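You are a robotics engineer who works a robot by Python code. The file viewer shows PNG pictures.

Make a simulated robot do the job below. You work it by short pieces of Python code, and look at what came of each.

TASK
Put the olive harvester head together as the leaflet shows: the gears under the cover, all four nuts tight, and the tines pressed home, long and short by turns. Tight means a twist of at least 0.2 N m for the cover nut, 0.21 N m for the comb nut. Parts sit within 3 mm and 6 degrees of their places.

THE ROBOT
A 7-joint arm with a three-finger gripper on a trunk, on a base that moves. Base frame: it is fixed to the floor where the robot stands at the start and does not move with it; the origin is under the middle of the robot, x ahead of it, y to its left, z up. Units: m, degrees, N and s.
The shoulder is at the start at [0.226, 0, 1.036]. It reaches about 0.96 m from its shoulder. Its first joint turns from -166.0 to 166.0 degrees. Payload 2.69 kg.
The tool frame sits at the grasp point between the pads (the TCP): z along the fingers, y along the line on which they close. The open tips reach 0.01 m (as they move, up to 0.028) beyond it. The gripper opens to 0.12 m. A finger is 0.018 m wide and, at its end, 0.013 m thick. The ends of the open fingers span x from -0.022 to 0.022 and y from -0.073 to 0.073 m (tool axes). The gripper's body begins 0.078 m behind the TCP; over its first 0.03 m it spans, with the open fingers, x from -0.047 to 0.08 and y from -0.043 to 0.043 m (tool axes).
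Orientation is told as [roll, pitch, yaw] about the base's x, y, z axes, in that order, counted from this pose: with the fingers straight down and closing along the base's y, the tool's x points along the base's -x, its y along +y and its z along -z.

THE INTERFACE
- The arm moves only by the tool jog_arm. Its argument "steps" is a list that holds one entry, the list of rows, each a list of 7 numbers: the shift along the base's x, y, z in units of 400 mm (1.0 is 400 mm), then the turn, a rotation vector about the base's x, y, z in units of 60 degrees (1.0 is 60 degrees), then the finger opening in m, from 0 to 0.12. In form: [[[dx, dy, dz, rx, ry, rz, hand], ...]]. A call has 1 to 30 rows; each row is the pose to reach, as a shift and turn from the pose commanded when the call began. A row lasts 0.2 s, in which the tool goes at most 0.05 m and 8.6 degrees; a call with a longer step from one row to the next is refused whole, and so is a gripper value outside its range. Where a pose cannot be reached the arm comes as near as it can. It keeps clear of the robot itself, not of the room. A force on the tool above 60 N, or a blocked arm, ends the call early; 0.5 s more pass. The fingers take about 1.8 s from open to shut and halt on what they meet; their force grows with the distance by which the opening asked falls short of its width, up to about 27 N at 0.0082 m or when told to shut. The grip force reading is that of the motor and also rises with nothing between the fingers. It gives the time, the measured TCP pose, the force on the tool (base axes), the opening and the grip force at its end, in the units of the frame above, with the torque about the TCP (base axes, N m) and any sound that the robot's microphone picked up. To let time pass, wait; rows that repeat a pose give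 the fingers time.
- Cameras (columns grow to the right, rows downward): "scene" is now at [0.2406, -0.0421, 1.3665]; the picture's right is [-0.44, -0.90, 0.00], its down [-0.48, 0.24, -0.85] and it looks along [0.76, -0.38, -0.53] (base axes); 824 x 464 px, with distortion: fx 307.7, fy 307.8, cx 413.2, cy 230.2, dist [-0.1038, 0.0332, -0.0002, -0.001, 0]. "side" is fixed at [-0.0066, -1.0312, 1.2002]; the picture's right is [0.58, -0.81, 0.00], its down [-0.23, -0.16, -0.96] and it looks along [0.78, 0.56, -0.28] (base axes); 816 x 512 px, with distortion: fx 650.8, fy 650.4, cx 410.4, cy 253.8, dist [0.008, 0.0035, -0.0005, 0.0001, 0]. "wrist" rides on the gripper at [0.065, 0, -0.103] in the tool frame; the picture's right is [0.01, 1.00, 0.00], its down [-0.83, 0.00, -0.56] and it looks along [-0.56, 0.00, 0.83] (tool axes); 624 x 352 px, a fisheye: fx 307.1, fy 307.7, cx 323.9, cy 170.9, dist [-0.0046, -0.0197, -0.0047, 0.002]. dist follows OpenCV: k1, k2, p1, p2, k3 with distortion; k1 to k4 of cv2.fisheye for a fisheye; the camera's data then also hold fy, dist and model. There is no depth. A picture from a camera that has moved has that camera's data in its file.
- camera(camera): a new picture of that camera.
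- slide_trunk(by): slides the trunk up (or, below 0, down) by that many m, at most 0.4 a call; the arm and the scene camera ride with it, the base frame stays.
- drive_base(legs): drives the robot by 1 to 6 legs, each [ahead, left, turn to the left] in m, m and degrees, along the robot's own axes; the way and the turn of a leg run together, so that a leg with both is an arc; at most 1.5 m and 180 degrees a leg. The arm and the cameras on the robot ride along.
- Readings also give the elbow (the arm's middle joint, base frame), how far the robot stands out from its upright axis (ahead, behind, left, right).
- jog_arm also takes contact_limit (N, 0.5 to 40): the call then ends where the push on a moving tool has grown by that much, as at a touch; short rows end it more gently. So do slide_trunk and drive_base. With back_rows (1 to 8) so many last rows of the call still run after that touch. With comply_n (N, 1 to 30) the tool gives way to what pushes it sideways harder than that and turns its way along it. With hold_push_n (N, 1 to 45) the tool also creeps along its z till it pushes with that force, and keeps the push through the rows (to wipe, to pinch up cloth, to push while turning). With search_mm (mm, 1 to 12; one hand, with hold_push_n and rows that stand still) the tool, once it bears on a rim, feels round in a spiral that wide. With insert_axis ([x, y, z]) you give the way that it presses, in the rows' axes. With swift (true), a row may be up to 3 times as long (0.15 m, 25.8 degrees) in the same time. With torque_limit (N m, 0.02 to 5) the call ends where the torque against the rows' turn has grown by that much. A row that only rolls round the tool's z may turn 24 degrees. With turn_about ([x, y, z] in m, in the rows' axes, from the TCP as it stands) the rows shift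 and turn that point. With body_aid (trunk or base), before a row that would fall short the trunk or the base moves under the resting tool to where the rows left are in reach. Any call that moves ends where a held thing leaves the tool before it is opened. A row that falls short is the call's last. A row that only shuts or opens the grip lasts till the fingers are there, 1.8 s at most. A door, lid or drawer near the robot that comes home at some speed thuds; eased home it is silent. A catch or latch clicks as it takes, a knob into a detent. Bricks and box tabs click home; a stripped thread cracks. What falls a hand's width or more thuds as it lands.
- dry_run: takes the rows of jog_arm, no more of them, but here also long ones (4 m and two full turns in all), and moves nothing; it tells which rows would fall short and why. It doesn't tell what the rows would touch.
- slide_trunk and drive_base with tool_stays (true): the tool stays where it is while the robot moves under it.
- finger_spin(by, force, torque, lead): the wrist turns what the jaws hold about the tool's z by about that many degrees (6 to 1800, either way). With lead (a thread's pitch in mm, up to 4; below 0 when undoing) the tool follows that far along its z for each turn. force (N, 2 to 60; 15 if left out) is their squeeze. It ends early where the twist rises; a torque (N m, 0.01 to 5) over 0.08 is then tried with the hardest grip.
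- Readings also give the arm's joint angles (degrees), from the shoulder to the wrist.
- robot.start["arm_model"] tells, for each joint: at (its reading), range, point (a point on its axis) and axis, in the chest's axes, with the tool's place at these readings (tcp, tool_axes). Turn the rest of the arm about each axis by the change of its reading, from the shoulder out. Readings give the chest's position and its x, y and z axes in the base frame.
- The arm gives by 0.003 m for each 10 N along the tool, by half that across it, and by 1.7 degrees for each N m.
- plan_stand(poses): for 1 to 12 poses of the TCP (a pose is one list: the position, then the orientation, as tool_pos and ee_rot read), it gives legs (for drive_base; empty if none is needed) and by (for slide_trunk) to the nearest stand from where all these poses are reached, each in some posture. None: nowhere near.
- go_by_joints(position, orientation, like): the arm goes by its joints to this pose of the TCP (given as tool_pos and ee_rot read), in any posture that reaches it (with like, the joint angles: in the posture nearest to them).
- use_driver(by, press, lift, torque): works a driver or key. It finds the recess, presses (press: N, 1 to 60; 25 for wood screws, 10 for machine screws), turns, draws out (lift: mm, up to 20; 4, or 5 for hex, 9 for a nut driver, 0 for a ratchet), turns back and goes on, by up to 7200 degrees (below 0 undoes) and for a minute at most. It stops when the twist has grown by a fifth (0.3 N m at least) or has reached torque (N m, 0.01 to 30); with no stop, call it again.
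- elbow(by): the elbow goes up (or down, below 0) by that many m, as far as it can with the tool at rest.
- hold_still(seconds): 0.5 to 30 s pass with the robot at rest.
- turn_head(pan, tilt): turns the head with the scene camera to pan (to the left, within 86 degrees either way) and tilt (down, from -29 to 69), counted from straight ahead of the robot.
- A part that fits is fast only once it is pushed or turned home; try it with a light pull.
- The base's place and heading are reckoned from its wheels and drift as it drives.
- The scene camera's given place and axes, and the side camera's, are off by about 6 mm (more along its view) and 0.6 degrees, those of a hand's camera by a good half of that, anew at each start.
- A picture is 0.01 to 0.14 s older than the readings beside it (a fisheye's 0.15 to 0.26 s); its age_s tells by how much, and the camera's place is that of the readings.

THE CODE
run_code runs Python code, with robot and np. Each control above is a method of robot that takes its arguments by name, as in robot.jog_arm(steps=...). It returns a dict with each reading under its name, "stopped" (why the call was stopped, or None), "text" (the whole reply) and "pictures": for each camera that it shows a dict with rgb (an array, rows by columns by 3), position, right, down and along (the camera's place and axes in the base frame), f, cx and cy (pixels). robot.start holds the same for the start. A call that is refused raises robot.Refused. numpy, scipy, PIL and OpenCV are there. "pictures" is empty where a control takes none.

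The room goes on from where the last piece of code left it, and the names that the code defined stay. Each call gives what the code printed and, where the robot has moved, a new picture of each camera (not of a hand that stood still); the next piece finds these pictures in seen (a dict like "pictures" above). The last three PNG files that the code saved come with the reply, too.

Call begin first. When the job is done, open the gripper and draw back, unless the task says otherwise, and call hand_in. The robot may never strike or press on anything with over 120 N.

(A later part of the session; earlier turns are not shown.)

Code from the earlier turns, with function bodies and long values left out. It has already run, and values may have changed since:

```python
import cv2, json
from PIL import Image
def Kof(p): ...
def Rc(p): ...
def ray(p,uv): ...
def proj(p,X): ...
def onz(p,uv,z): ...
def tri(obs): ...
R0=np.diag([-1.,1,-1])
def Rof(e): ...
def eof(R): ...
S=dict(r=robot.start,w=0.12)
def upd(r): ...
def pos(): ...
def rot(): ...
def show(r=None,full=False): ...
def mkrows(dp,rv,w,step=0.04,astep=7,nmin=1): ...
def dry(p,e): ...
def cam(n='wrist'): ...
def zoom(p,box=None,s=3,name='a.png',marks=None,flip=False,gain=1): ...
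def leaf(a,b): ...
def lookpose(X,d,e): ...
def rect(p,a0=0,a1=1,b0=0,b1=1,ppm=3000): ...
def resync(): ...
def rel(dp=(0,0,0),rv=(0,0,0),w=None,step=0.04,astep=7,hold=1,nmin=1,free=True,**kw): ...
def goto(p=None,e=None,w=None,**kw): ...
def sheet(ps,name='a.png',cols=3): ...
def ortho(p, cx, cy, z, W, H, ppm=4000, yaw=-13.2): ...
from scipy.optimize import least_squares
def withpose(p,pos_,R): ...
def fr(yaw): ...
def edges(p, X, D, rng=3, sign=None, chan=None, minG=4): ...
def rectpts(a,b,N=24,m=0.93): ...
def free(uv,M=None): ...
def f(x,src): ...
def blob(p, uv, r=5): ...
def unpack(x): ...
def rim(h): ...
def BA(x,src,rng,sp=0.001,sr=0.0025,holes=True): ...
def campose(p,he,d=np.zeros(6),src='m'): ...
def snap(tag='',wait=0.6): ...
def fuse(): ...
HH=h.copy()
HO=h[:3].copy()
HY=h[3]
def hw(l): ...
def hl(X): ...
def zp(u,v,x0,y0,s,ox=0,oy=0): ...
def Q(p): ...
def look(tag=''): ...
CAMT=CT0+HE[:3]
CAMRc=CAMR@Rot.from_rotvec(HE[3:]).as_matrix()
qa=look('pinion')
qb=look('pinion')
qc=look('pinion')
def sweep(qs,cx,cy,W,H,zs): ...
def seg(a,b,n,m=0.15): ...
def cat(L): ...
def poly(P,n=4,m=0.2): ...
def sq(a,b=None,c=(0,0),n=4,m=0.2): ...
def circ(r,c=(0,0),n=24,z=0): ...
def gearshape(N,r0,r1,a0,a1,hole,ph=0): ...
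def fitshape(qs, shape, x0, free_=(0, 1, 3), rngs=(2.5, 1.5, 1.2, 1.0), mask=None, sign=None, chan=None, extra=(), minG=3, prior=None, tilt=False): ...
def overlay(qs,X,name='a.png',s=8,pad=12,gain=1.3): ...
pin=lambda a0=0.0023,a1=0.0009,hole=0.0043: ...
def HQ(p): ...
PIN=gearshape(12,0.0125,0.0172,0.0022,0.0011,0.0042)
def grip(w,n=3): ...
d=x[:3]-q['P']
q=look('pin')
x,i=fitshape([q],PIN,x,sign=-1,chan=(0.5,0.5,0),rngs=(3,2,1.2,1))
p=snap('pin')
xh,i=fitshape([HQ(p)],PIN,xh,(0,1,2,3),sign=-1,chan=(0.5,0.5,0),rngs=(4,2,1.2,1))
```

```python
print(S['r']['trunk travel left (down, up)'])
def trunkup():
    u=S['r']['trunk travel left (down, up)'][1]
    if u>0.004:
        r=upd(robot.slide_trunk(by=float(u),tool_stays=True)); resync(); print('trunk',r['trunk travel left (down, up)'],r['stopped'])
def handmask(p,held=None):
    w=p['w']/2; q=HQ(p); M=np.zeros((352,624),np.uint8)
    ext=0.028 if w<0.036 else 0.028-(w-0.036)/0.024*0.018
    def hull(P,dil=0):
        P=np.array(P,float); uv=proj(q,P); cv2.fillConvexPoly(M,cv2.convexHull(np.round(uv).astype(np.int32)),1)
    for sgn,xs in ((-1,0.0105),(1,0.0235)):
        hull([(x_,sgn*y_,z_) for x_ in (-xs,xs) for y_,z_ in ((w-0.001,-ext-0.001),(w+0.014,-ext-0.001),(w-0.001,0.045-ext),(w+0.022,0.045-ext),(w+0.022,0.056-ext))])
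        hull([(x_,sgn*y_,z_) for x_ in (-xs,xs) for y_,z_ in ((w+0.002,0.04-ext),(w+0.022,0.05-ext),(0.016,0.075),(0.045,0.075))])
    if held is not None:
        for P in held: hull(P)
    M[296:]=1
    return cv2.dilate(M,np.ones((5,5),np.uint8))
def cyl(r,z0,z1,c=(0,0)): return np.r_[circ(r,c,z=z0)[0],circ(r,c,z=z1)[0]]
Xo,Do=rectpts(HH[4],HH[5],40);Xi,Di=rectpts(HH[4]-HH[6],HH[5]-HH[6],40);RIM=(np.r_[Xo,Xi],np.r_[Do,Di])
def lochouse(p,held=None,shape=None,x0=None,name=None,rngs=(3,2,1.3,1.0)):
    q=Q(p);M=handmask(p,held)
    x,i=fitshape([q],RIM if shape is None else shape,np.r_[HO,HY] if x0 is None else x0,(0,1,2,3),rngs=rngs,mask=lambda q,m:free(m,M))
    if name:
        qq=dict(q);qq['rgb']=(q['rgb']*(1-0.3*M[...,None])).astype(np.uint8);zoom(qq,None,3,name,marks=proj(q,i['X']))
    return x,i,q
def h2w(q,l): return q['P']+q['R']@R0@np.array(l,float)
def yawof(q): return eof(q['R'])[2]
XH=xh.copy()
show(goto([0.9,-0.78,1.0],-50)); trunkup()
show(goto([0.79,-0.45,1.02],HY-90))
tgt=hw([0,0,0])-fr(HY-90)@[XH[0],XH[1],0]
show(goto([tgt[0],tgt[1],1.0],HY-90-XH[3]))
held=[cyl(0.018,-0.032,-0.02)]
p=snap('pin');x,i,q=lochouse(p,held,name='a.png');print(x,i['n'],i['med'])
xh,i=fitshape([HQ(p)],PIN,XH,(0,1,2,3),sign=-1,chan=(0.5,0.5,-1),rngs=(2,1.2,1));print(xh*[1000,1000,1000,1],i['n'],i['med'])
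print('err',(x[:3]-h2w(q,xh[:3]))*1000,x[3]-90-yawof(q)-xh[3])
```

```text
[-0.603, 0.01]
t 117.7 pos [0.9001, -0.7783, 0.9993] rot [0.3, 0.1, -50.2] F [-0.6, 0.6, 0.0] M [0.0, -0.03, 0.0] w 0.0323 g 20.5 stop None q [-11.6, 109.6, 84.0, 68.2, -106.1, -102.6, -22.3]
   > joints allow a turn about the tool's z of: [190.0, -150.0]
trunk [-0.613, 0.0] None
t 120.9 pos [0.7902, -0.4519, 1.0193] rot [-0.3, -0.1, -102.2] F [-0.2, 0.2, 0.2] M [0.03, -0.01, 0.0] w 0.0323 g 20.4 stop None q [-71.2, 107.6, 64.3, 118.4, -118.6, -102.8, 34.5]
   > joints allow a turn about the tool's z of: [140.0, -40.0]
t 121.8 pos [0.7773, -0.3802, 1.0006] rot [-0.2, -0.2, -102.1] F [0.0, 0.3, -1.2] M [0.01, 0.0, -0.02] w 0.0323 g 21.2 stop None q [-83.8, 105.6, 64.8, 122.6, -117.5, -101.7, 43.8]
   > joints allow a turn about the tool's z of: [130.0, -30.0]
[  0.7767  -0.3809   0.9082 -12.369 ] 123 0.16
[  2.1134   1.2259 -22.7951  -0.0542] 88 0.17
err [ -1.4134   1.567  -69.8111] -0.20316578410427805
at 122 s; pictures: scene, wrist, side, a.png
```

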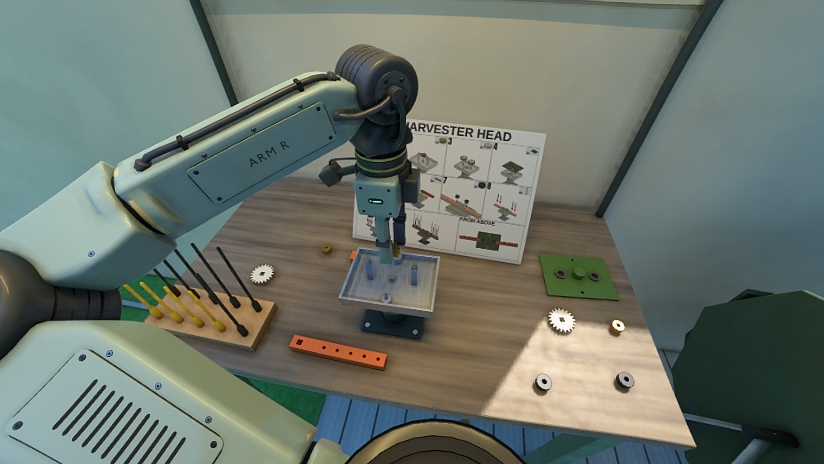

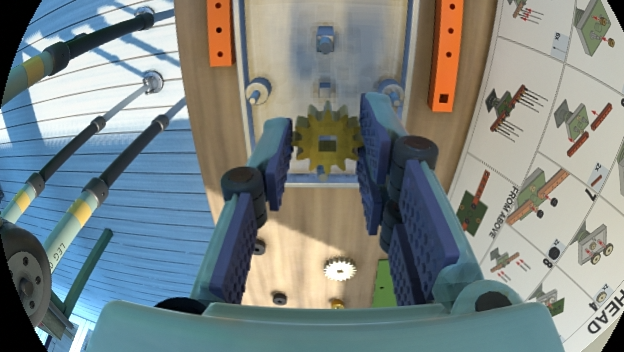

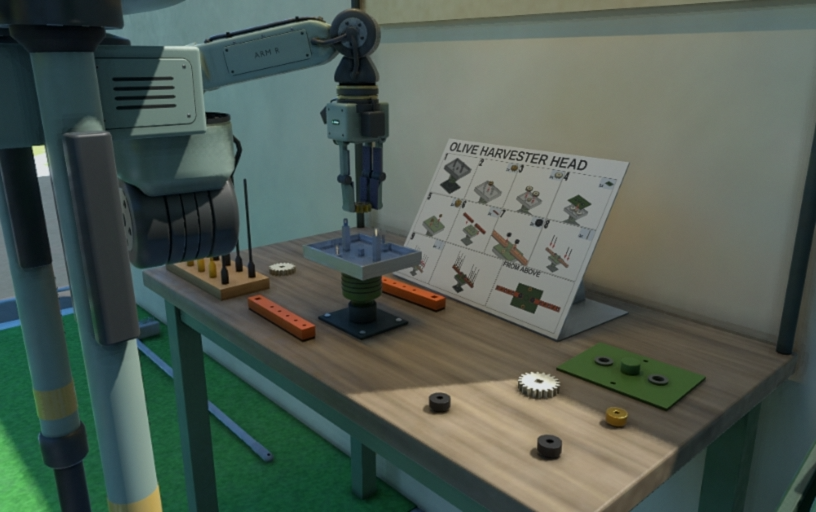

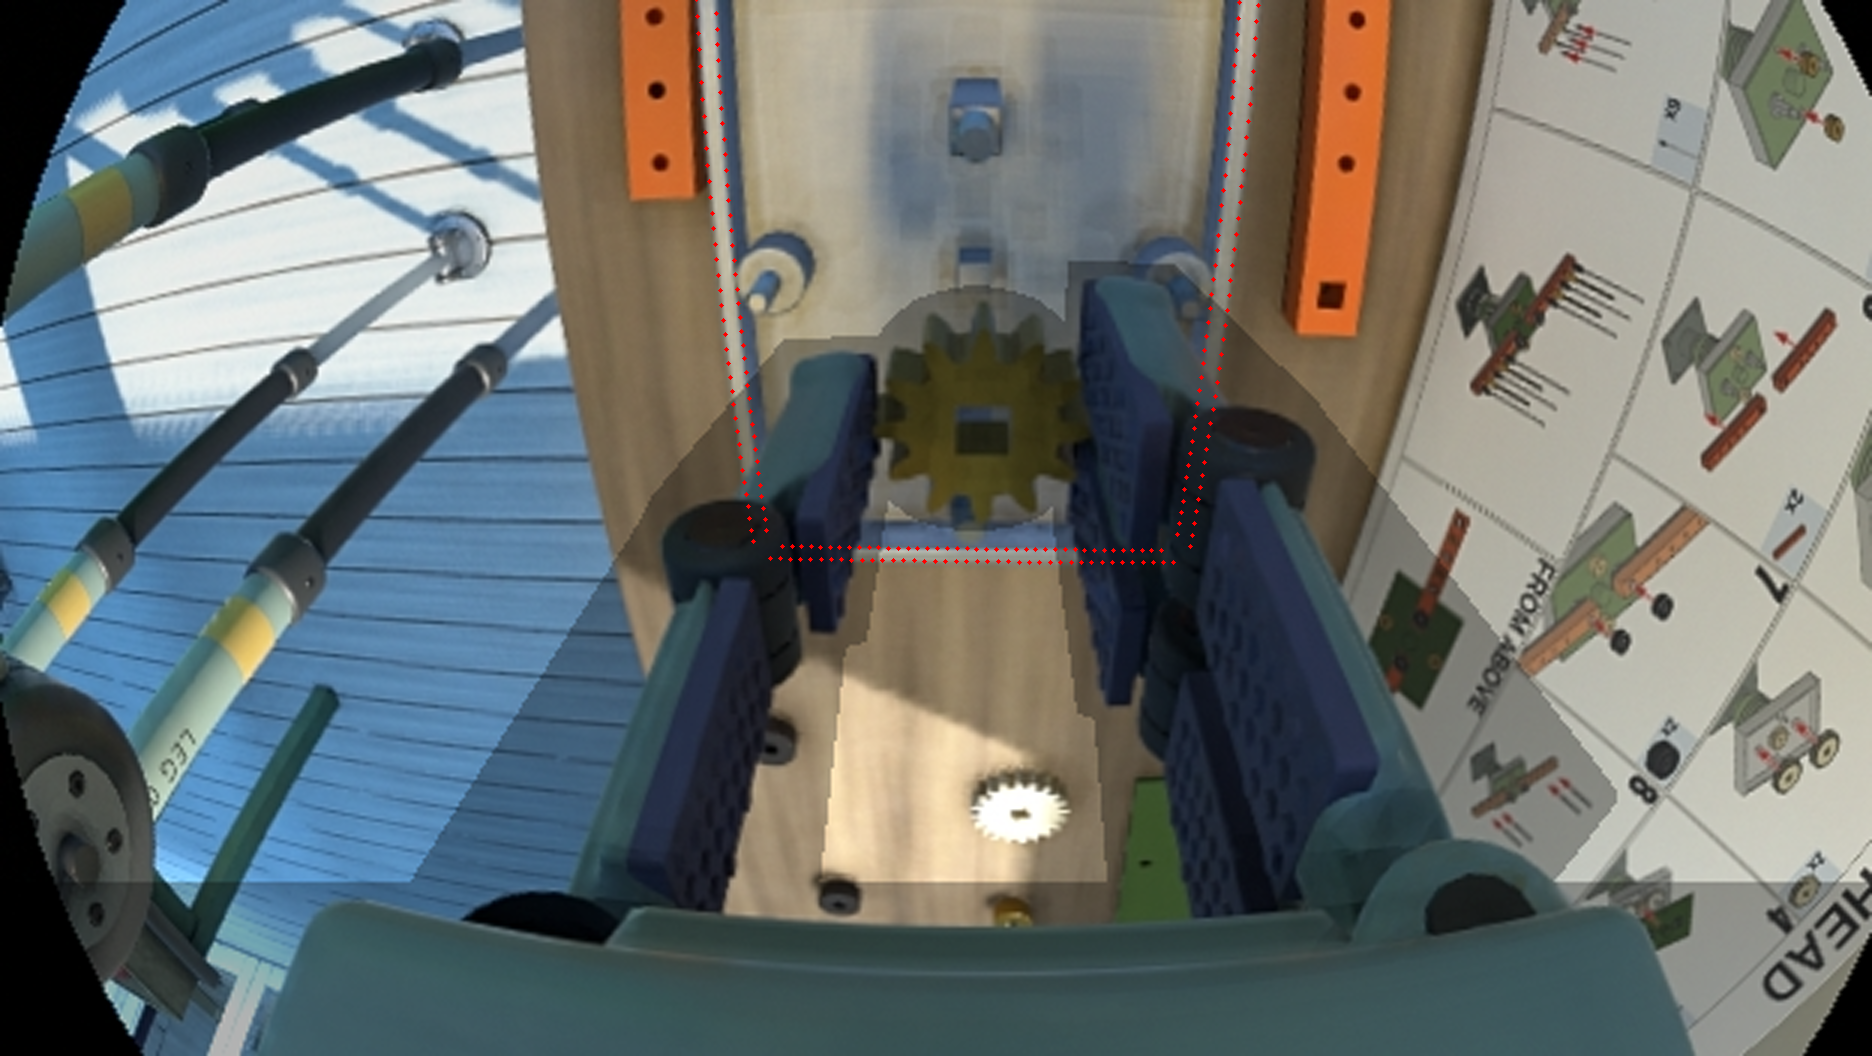

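```python
XH=np.array([0.00085,0.00115,-0.0204,-0.1])
def servo(tl,XH,dyaw,held,zgoal=None,tol=0.00025,n=5,shape=None,name=None,verbose=True,rngs=(3,2,1.3,1.0)):
    # bring the held point XH (hand frame) over the housing point tl ; zgoal: height of the held point above the rim
    for k in range(n):
        p=snap('servo');x,i,q=lochouse(p,held,shape,name=name,rngs=rngs)
        tg=x[:3]+fr(x[3])@np.array([tl[0],tl[1],0 if zgoal is None else zgoal])
        e=tg-h2w(q,XH[:3]); ey=0 if dyaw is None else (x[3]+dyaw-yawof(q)-XH[3]+180)%360-180
        if verbose: print(k,'err',(e*1000).round(2),round(ey,2),'house',((x[:3]-HO)*1000).round(1),i['n'],i['med'])
        if zgoal is None: e[2]=0
        if np.hypot(*e[:2])<tol and abs(ey)<0.3 and abs(e[2])<0.0012: break
        if k==n-1: break
        if abs(e[2])<0.0012: e[2]=0
        rel(e,(0,0,ey if abs(ey)>0.2 else 0),step=0.01)
    return p,x,q
show(rel((-0.001,0.0005,-0.04),step=0.015))
p,x,q=servo((0,0),XH,-90,held,zgoal=-0.0008+0.0105+0.004,name='a.png');show()
```

```text
t 123.5 pos [0.7744, -0.3796, 0.9619] rot [-0.2, -0.2, -102.1] F [0.1, -0.4, -0.7] M [0.01, -0.02, 0.01] w 0.0323 g 20.7 stop None q [-84.5, 103.0, 68.5, 126.3, -113.7, -98.9, 42.8]
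   > joints allow a turn about the tool's z of: [130.0, -50.0]
0 err [  1.75   0.19 -20.66] -0.21 house [ 0.1  0.2 -0. ] 120 0.23
1 err [ 0.97 -0.59  1.47] 0.23 house [0.3 0.5 0.4] 121 0.32
2 err [-1.06  0.42 -0.39] -0.25 house [0.8 0.2 0.5] 120 0.28
3 err [ 0.01 -0.56 -0.26] 0.33 house [ 1.  -0.4  0.1] 121 0.33
4 err [-0.    0.42  0.02] -0.23 house [ 0.2 -0.2  0. ] 117 0.31
t 129.0 pos [0.7759, -0.3811, 0.9422] rot [-0.2, -0.2, -102.1] F [-0.8, -0.6, -1.4] M [0.02, 0.02, -0.01] w 0.0323 g 20.8 stop None q [-84.3, 101.3, 71.0, 127.5, -111.0, -97.8, 42.4]
   > mean force: [0.28, 0.07, -0.55]
at 129 s; pictures: scene, wrist, side, a.png
```

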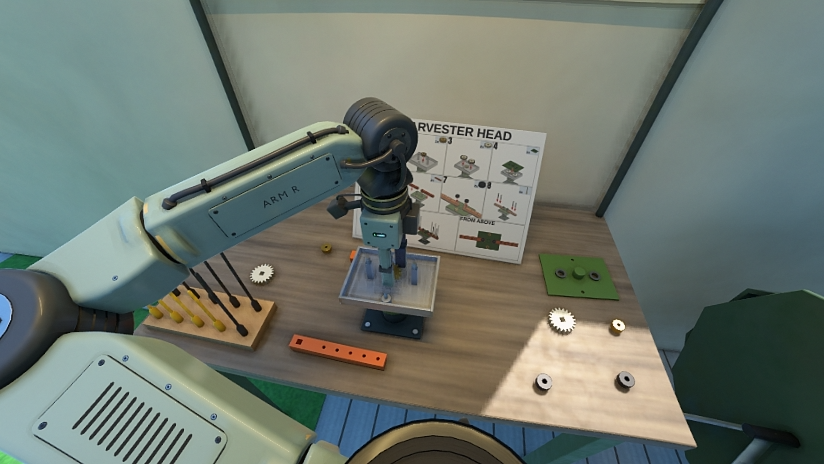

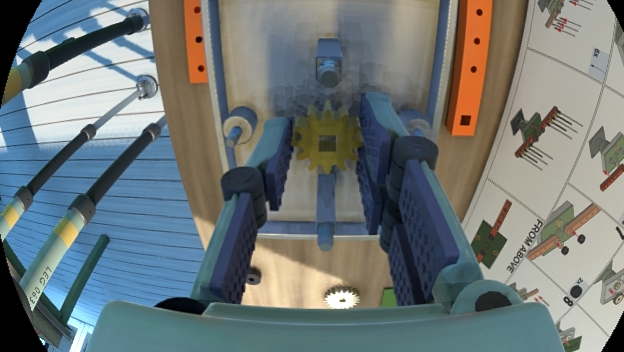

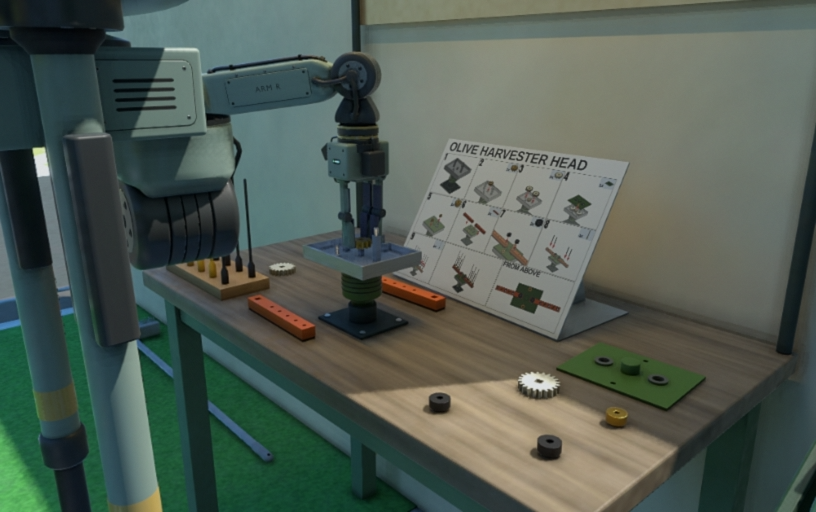

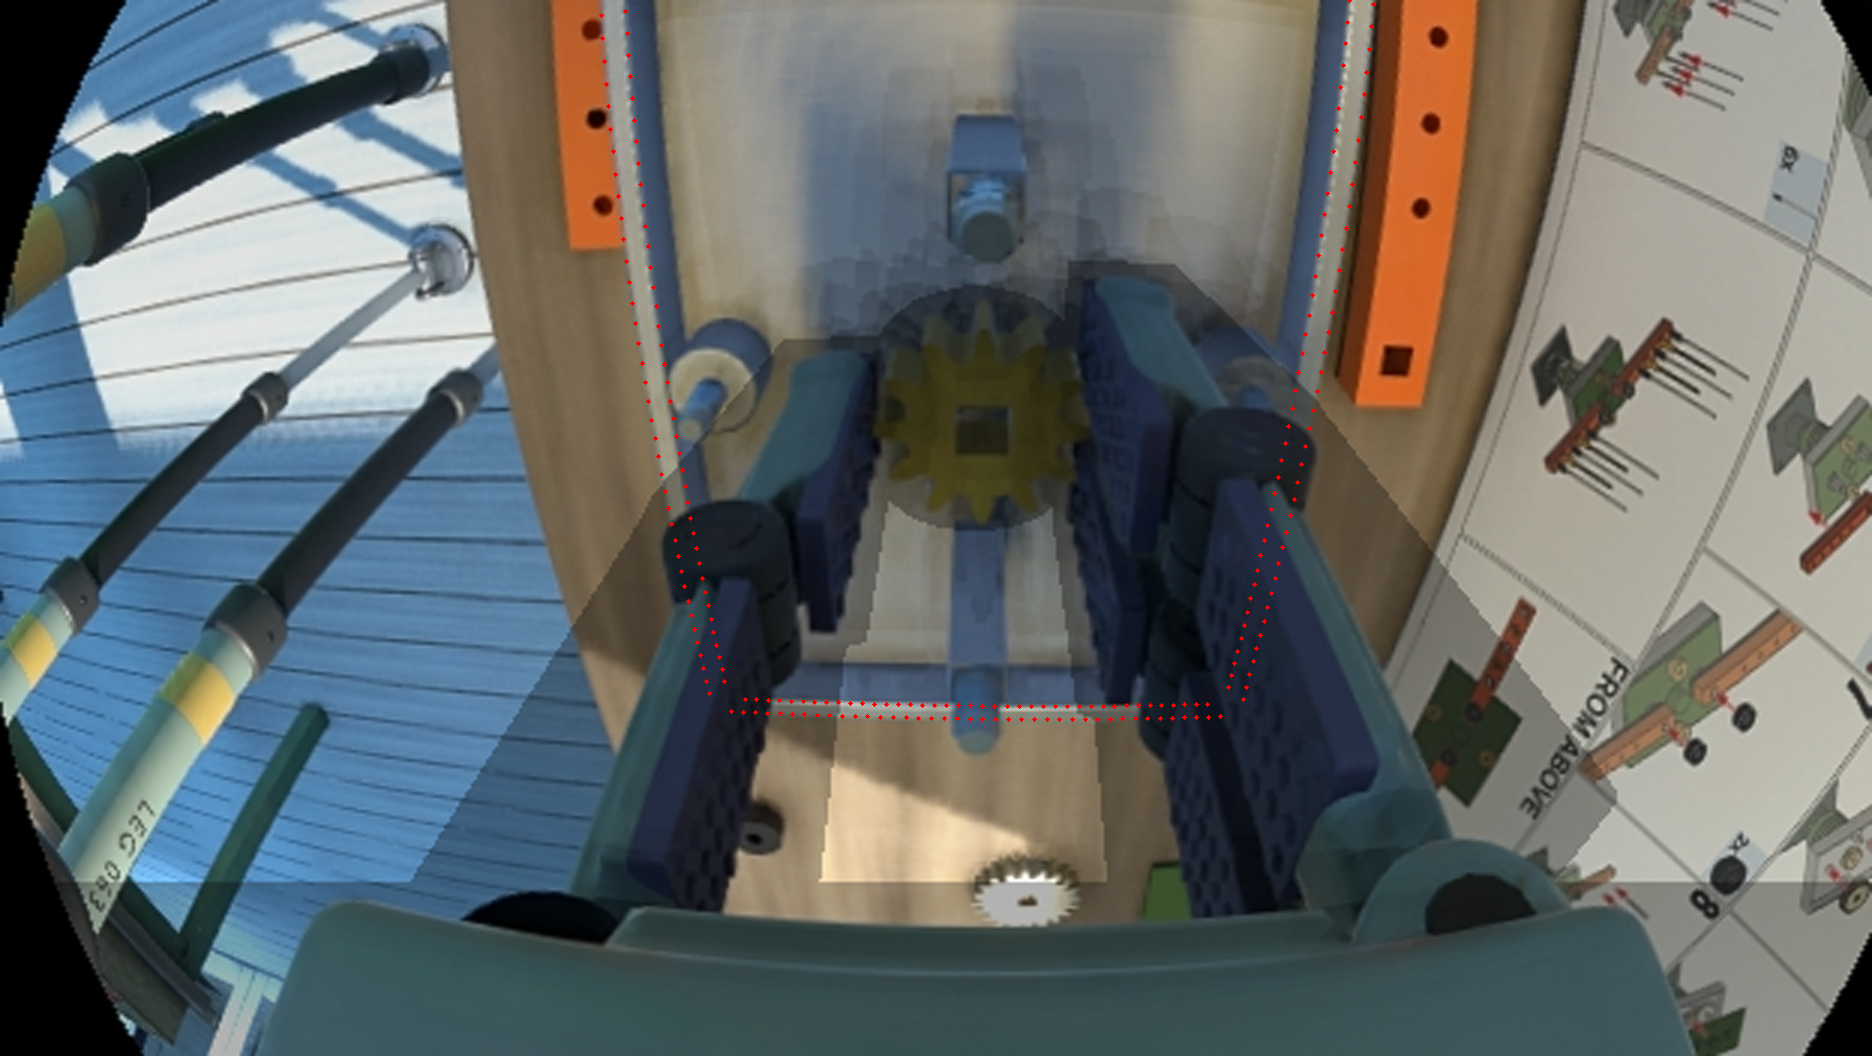

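```python
r=rel((0,0,-0.018),step=0.0015,contact_limit=5,free=False);show(r)
p=snap('pin');x,i,q=lochouse(p,held,name='a.png');print((hl(h2w(q,XH[:3]))-hl(x[:3]))*1000);show()
```

```text
t 131.9 pos [0.7762, -0.3803, 0.9258] rot [-0.2, -0.2, -102.1] F [-1.3, -0.6, 0.1] M [0.01, 0.0, 0.0] w 0.0323 g 20.9 stop stopped in row 12: the force on the tool changed by as much as was asked; the commanded pose now lies on the row's line, as far along as the tool got q [-84.6, 100.3, 73.3, 128.7, -108.9, -96.3, 42.3]
   > joints allow a turn about the tool's z of: [130.0, -80.0]
   > stopped in row 12: the force on the tool changed by as much as was asked; the commanded pose now lies on the row's line, as far along as the tool got
[ 0.1153 -0.2145 -2.0993]
t 132.6 pos [0.7762, -0.3803, 0.9259] rot [-0.2, -0.2, -102.1] F [-0.4, -1.1, -0.4] M [-0.02, 0.0, -0.02] w 0.0323 g 20.8 stop None q [-84.6, 100.3, 73.3, 128.6, -108.9, -96.3, 42.3]
   > mean force: [-0.48, -0.29, 0.0]
at 133 s; pictures: scene, wrist, side, a.png
```

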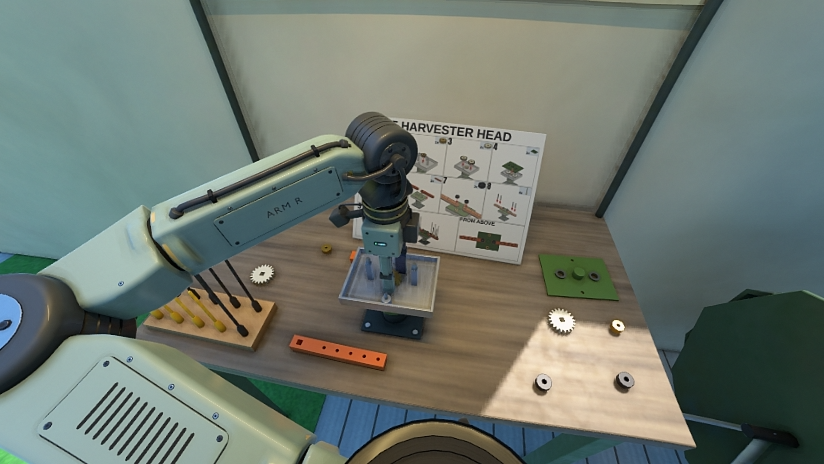

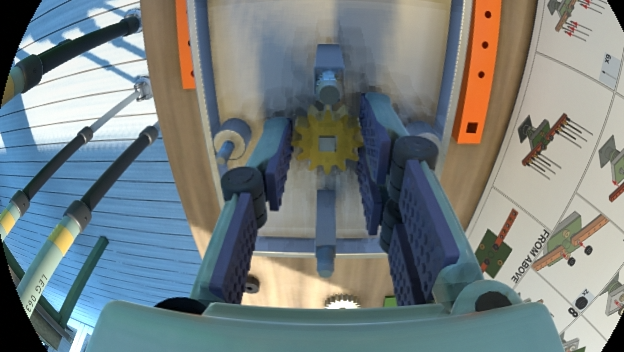

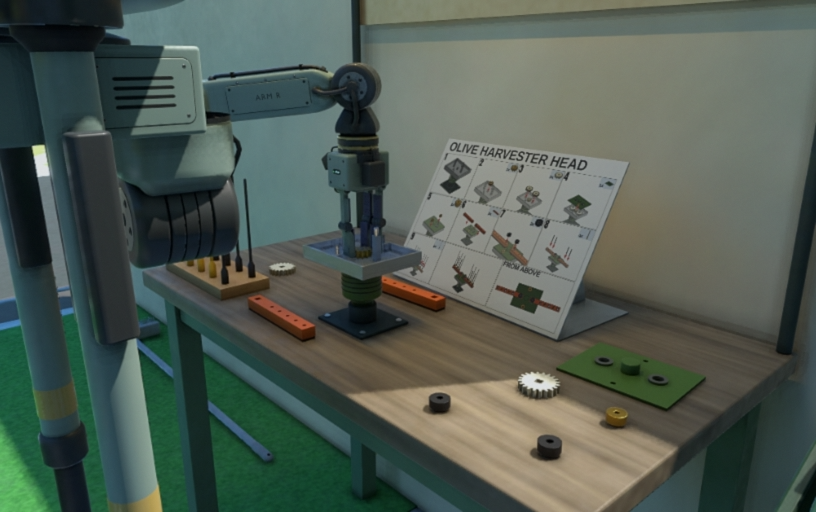

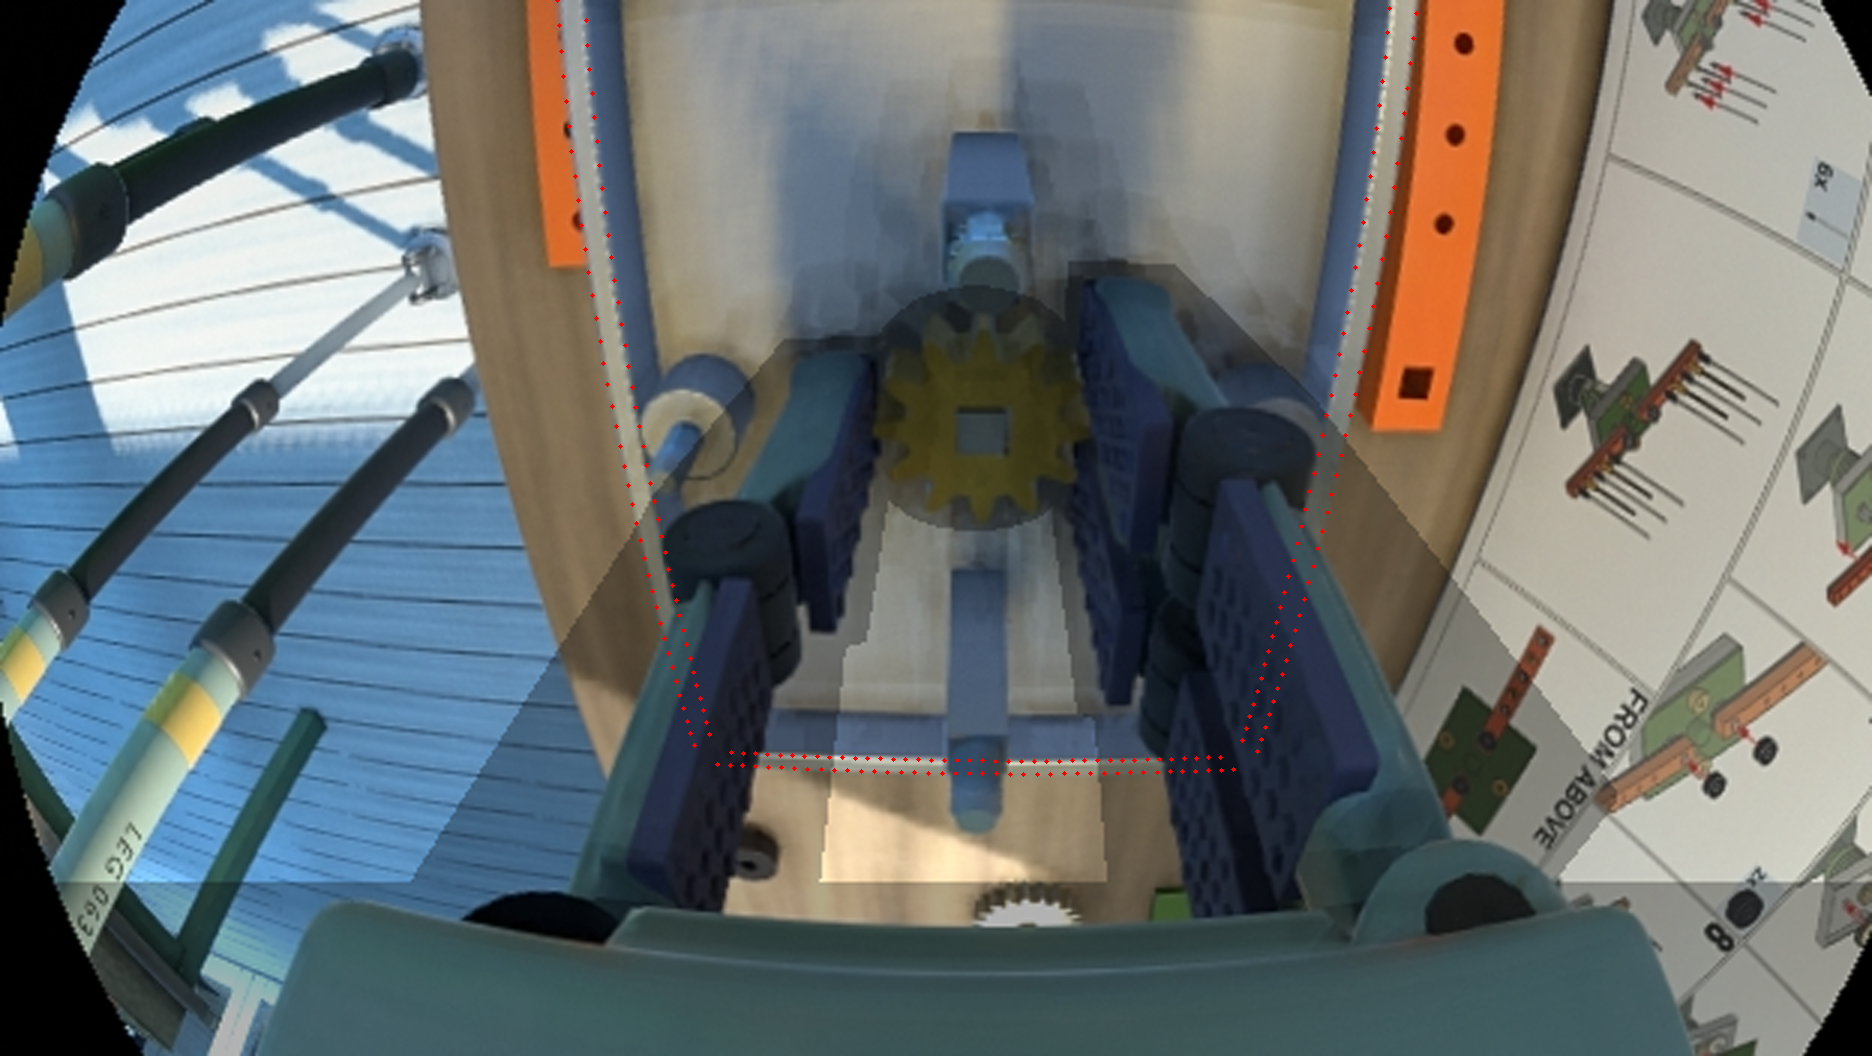

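```python
show(grip(0.041))
show(rel((0,0,0.075),step=0.015))
p=look('pin done');zoom(p,(220,0,440,200),5,'b.png')
show(goto([0.72,-0.62,1.0],-30,w=0.075));trunkup()
show(goto([0.70,-0.712,0.87],-13))
qa=look('gearR')
show(goto([0.715,-0.70,0.86],-50))
qb=look('gearR')
Image.fromarray(np.hstack([ortho(q,0.73,-0.718,0.791,0.08,0.08,10000,0)[0] for q in (qa,qb)])).save('a.png')
```

```text
t 133.6 pos [0.7777, -0.3802, 0.9271] rot [-0.2, -0.2, -102.1] F [0.2, -0.4, 0.9] M [0.03, 0.02, 0.0] w 0.0408 g 0.1 stop None q [-84.4, 100.3, 73.3, 128.5, -108.8, -96.3, 42.4]
   > mean force: [-0.16, -0.21, -0.27]
   > joints allow a turn about the tool's z of: [130.0, -80.0]
t 134.9 pos [0.776, -0.3813, 1.0021] rot [-0.1, -0.2, -102.1] F [0.1, -0.6, 0.0] M [0.01, -0.02, 0.0] w 0.0408 g 0.2 stop None q [-83.7, 105.1, 64.2, 122.9, -117.5, -102.2, 43.3]
   > joints allow a turn about the tool's z of: [130.0, -30.0]
t 138.3 pos [0.7188, -0.619, 1.0024] rot [0.0, 0.3, -30.2] F [-0.2, 0.1, -0.9] M [-0.02, 0.0, 0.01] w 0.0748 g 0.2 stop None q [-45.9, 112.4, 68.2, 121.5, -120.8, -95.5, -64.4]
   > joints allow a turn about the tool's z of: [240.0, -110.0]
t 139.8 pos [0.6975, -0.7132, 0.8736] rot [0.2, 0.3, -13.3] F [0.6, -0.4, 0.0] M [-0.01, -0.04, -0.01] w 0.0748 g 0.1 stop None q [-27.4, 105.9, 87.3, 121.1, -105.4, -84.3, -93.1]
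   > joints allow a turn about the tool's z of: [260.0, -80.0]
t 141.9 pos [0.7143, -0.6997, 0.8607] rot [0.2, 0.1, -50.4] F [-0.1, 0.1, 0.4] M [-0.03, 0.02, -0.04] w 0.0748 g 0.1 stop None q [-29.9, 101.6, 87.0, 121.5, -101.5, -86.7, -54.3]
   > joints allow a turn about the tool's z of: [220.0, -120.0]
at 142 s; pictures: scene, wrist, side, b.png, a.png
```

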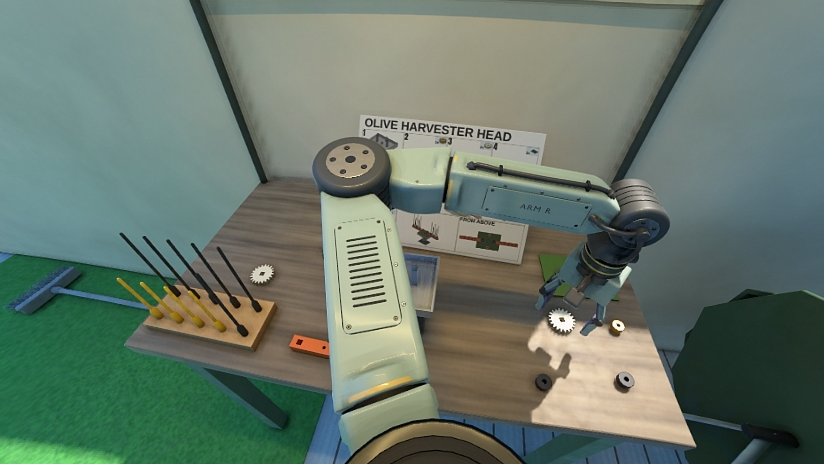

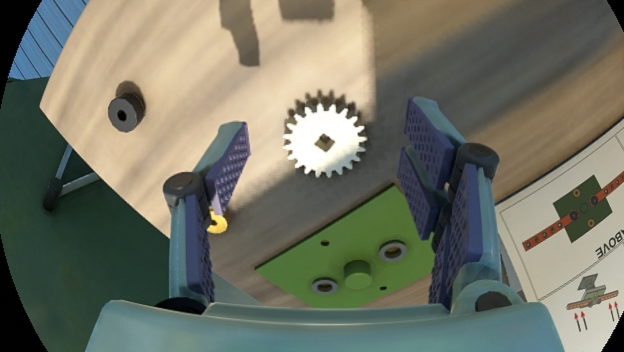

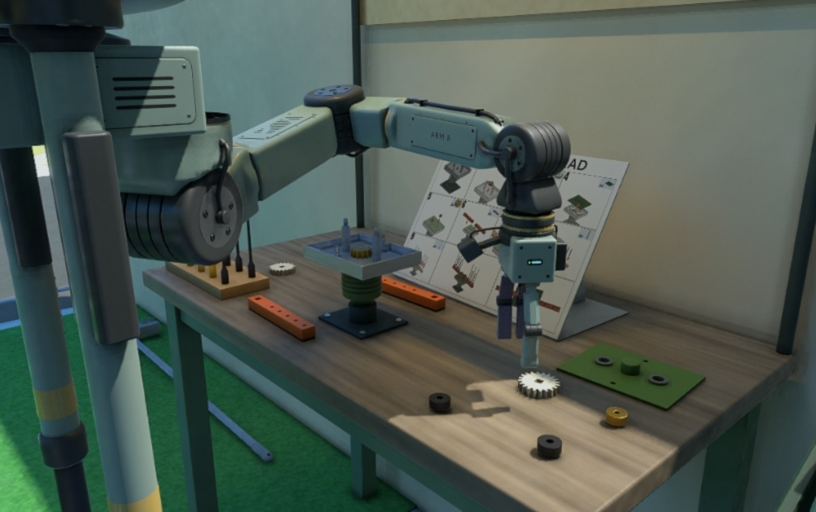

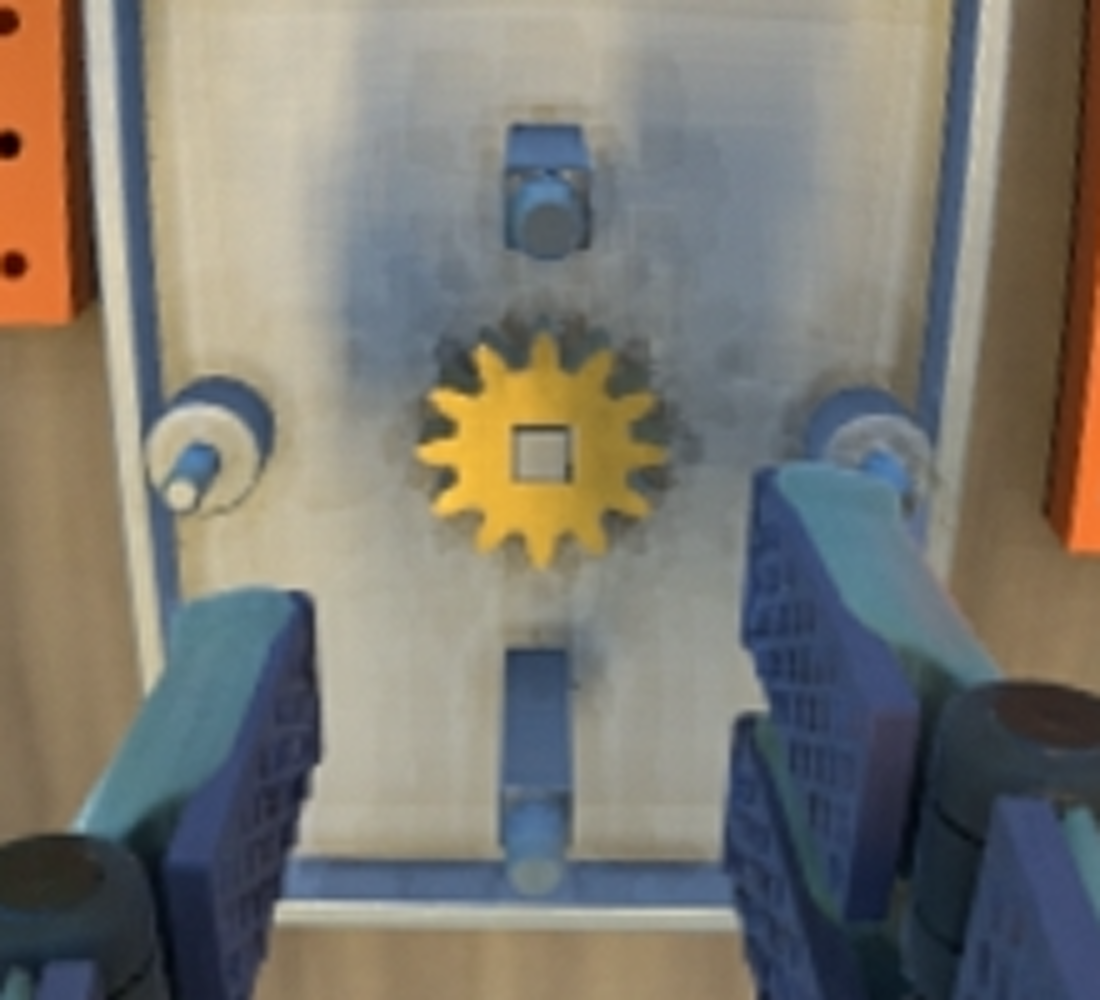

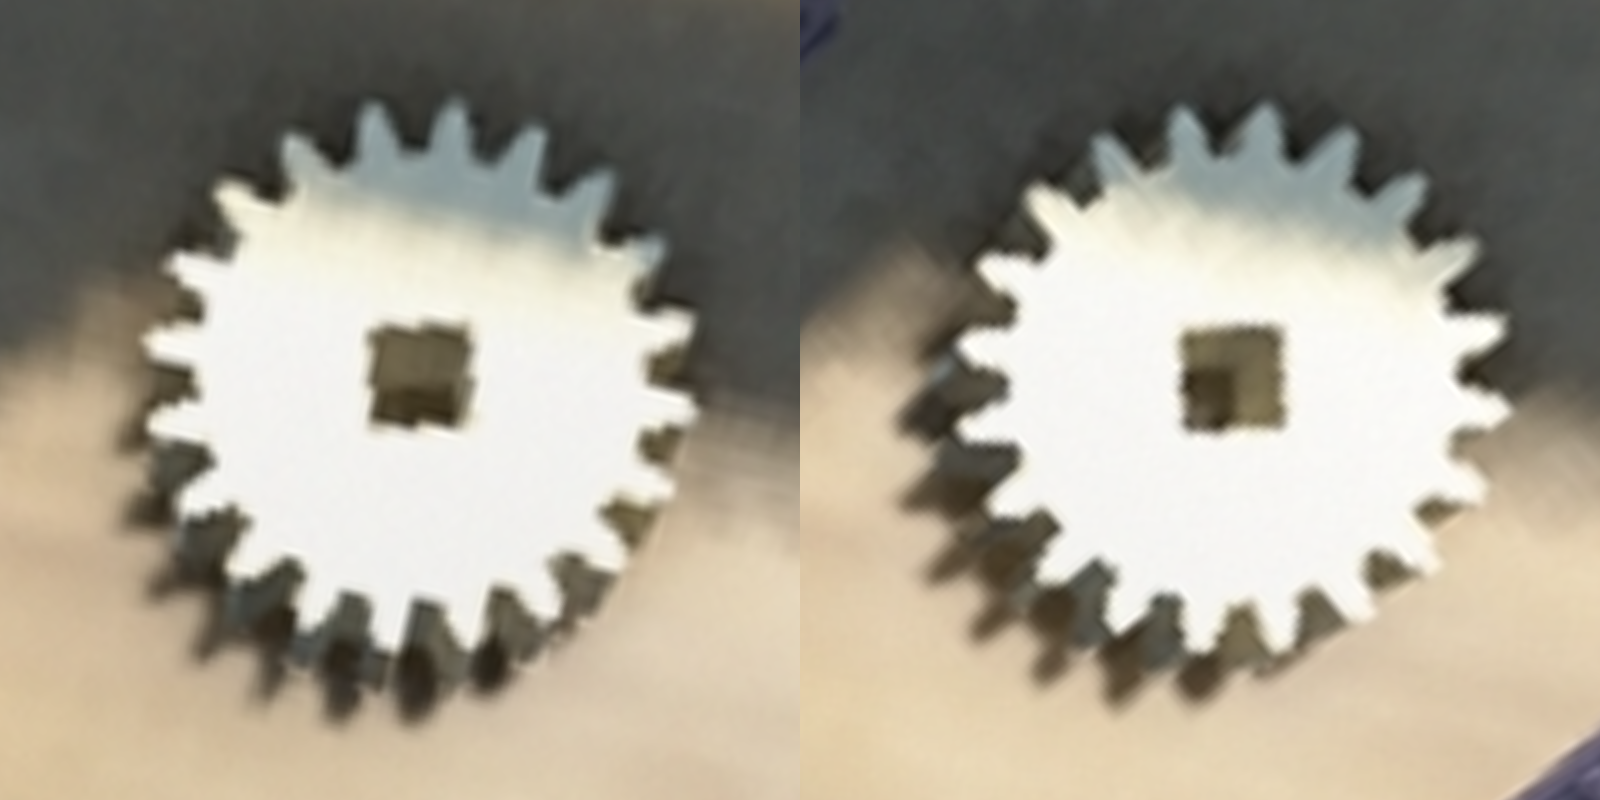

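```python
GEAR=gearshape(20,0.0225,0.0272,0.0022,0.0011,0.0052,9)
def locgear(q,x0,shape=GEAR,chan=(0.33,0.33,0.33),fr_=(0,1,3)):
    x,i=fitshape([q],shape,x0,fr_,sign=-1,chan=chan,rngs=(3,2,1.2,1));print('fit',x,i['n'],i['tot'],i['med']);return x,i
for q in (qa,qb): x,i=locgear(q,[0.7322,-0.7205,0.7905,1.5])
def pickgear(x,off):
    yaw=x[3]+off
    goto([x[0],x[1],0.835],yaw,w=0.068)
    q=look('gear');x,i=locgear(q,x);d=x[:3]-q['P'];print('rel',d*1000);d[2]=0.8098-q['P'][2]
    rel(d,(0,0,x[3]+off-yawof(q)),step=0.008)
    for k in range(3):
        q=look('gear');x,i=locgear(q,x);d=x[:3]-q['P'];print('rel',d*1000,q['P'],yawof(q))
        d[2]=0.8098-q['P'][2]
        if np.hypot(*d[:2])<0.001 and abs(d[2])<0.001: break
        rel(d*0.7)
    z0=q['P'][2]
    grip(0.057);show(grip(0.045))
    p=snap('gear');xh,i=locgear(HQ(p),[0,0.0007,x[2]-z0,-off])
    show(rel((0,0,0.06),step=0.015))
    p=snap('gear');xh,i=locgear(HQ(p),xh); locgear(HQ(p),xh,fr_=(0,1,2,3))
    overlay([HQ(p)],i['X'],pad=25)
    return xh
XH=pickgear(x,-9)
```

```text
fit [ 0.7325 -0.7201  0.7905  1.6903] 136 136 0.21
fit [ 0.7323 -0.7215  0.7905  1.8665] 136 136 0.25
fit [ 0.7313 -0.7204  0.7905  1.7543] 136 136 0.21
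rel [  0.0314   1.0493 -46.9809]
fit [ 0.7323 -0.721   0.7905  1.7757] 136 136 0.12
rel [ -0.2465   0.0523 -19.551 ] [ 0.7325 -0.721   0.8101] -7.204053264379584
t 148.9 pos [0.732, -0.721, 0.8098] rot [0.1, 0.4, -7.2] F [0.0, -0.2, 0.1] M [0.01, 0.0, 0.0] w 0.0534 g 26.2 stop None q [-26.2, 101.2, 95.5, 117.0, -97.9, -80.1, -95.5]
   > mean force: [0.03, 0.25, 0.2]
   > joints allow a turn about the tool's z of: [260.0, -80.0]
fit [-0.0002  0.0008 -0.0196  8.9755] 133 136 0.14
t 150.9 pos [0.7335, -0.7202, 0.8691] rot [0.1, 0.4, -7.2] F [1.1, 0.3, 0.1] M [0.04, 0.0, 0.01] w 0.0534 g 26.6 stop None q [-27.3, 105.1, 89.0, 115.8, -104.4, -84.4, -93.9]
   > joints allow a turn about the tool's z of: [260.0, -80.0]
fit [-0.0002  0.0008 -0.0196  8.9613] 134 136 0.21
fit [-0.0006  0.0008 -0.0188  8.9596] 133 136 0.21
at 151 s; pictures: scene, wrist, side, a.png
```

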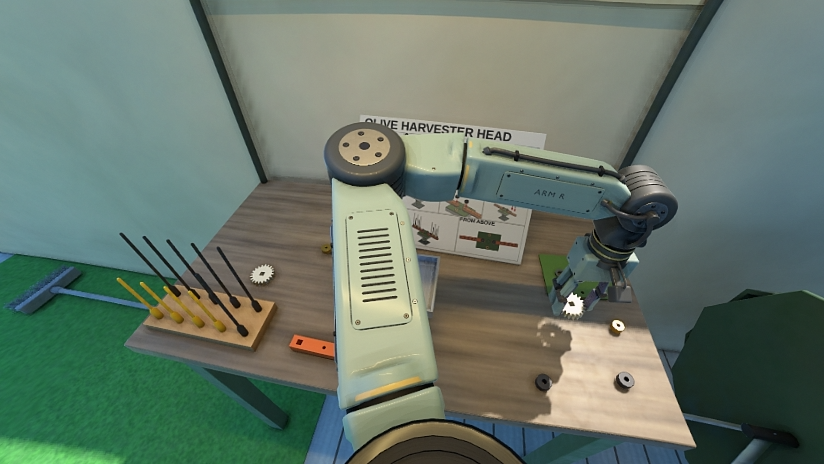

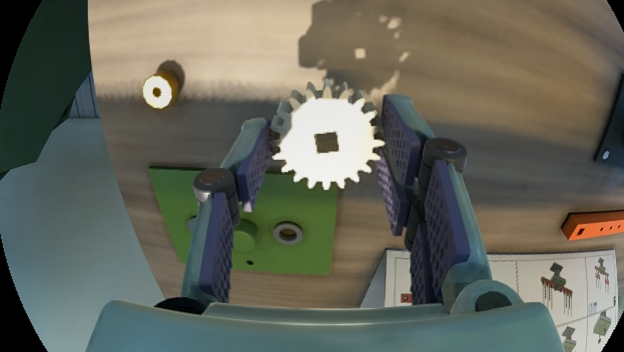

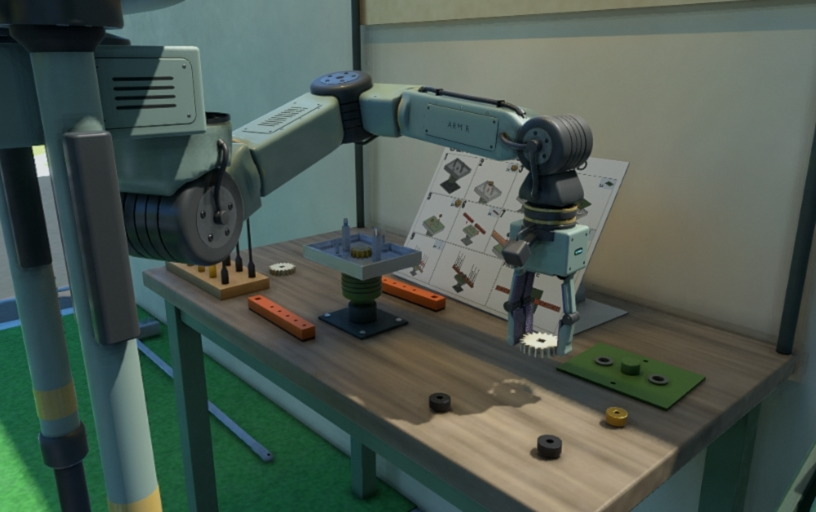

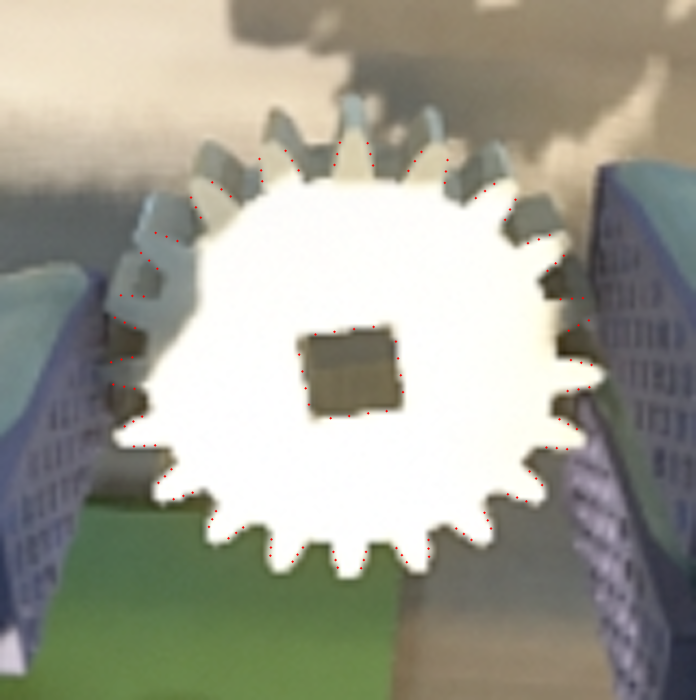

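```python
def above(tl,XH,dyaw,z,**kw):
    yaw=HY+dyaw-XH[3]
    t=hw([tl[0],tl[1],0])-fr(yaw)@[XH[0],XH[1],0]
    return goto([t[0],t[1],z],yaw,**kw)
resync()
show(goto([0.74,-0.62,1.01],20));trunkup()
show(above((0,-0.04),XH,90,1.01))
held=[cyl(0.028,-0.031,-0.019)]
p,x,q=servo((0,-0.04),XH,90,held,zgoal=0.042+0.010+0.004,name='a.png',tol=0.0005);show()
print(eof(q['R']))
```

```text
t 153.0 pos [0.7402, -0.6228, 1.0093] rot [0.1, -0.5, 19.7] F [0.2, -0.9, -0.6] M [0.01, 0.0, -0.01] w 0.0534 g 26.6 stop None q [-44.8, 112.0, 68.8, 118.0, -119.0, -97.2, -112.0]
   > joints allow a turn about the tool's z of: [290.0, -60.0]
t 154.9 pos [0.769, -0.4203, 1.0092] rot [-0.3, -0.2, 68.5] F [1.4, 0.7, -0.8] M [0.01, 0.01, 0.01] w 0.0534 g 26.3 stop None q [-80.3, 109.6, 64.4, 123.8, -120.4, -98.6, -131.9]
   > joints allow a turn about the tool's z of: [310.0, -20.0]
0 err [ -1.36  -1.82 -25.62] 0.14 house [-0.1 -0.3  0.2] 212 0.21
1 err [1.72 0.76 0.22] 0.15 house [-0.1 -0.3  0.3] 200 0.21
2 err [-1.01  0.33  0.19] 0.16 house [ 0.1 -0.   0.1] 204 0.2
3 err [0.33 0.32 0.42] 0.14 house [-0.1 -0.4  0.3] 201 0.21
t 159.7 pos [0.7676, -0.4216, 0.983] rot [-0.3, -0.2, 68.4] F [-0.1, 0.0, 0.4] M [-0.02, 0.02, -0.03] w 0.0534 g 26.5 stop None q [-80.2, 107.9, 67.1, 126.5, -117.7, -96.5, -133.0]
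   > mean force: [-0.34, 0.2, -0.28]
[-0.2898 -0.2478 68.3879]
at 160 s; pictures: scene, wrist, side, a.png
```

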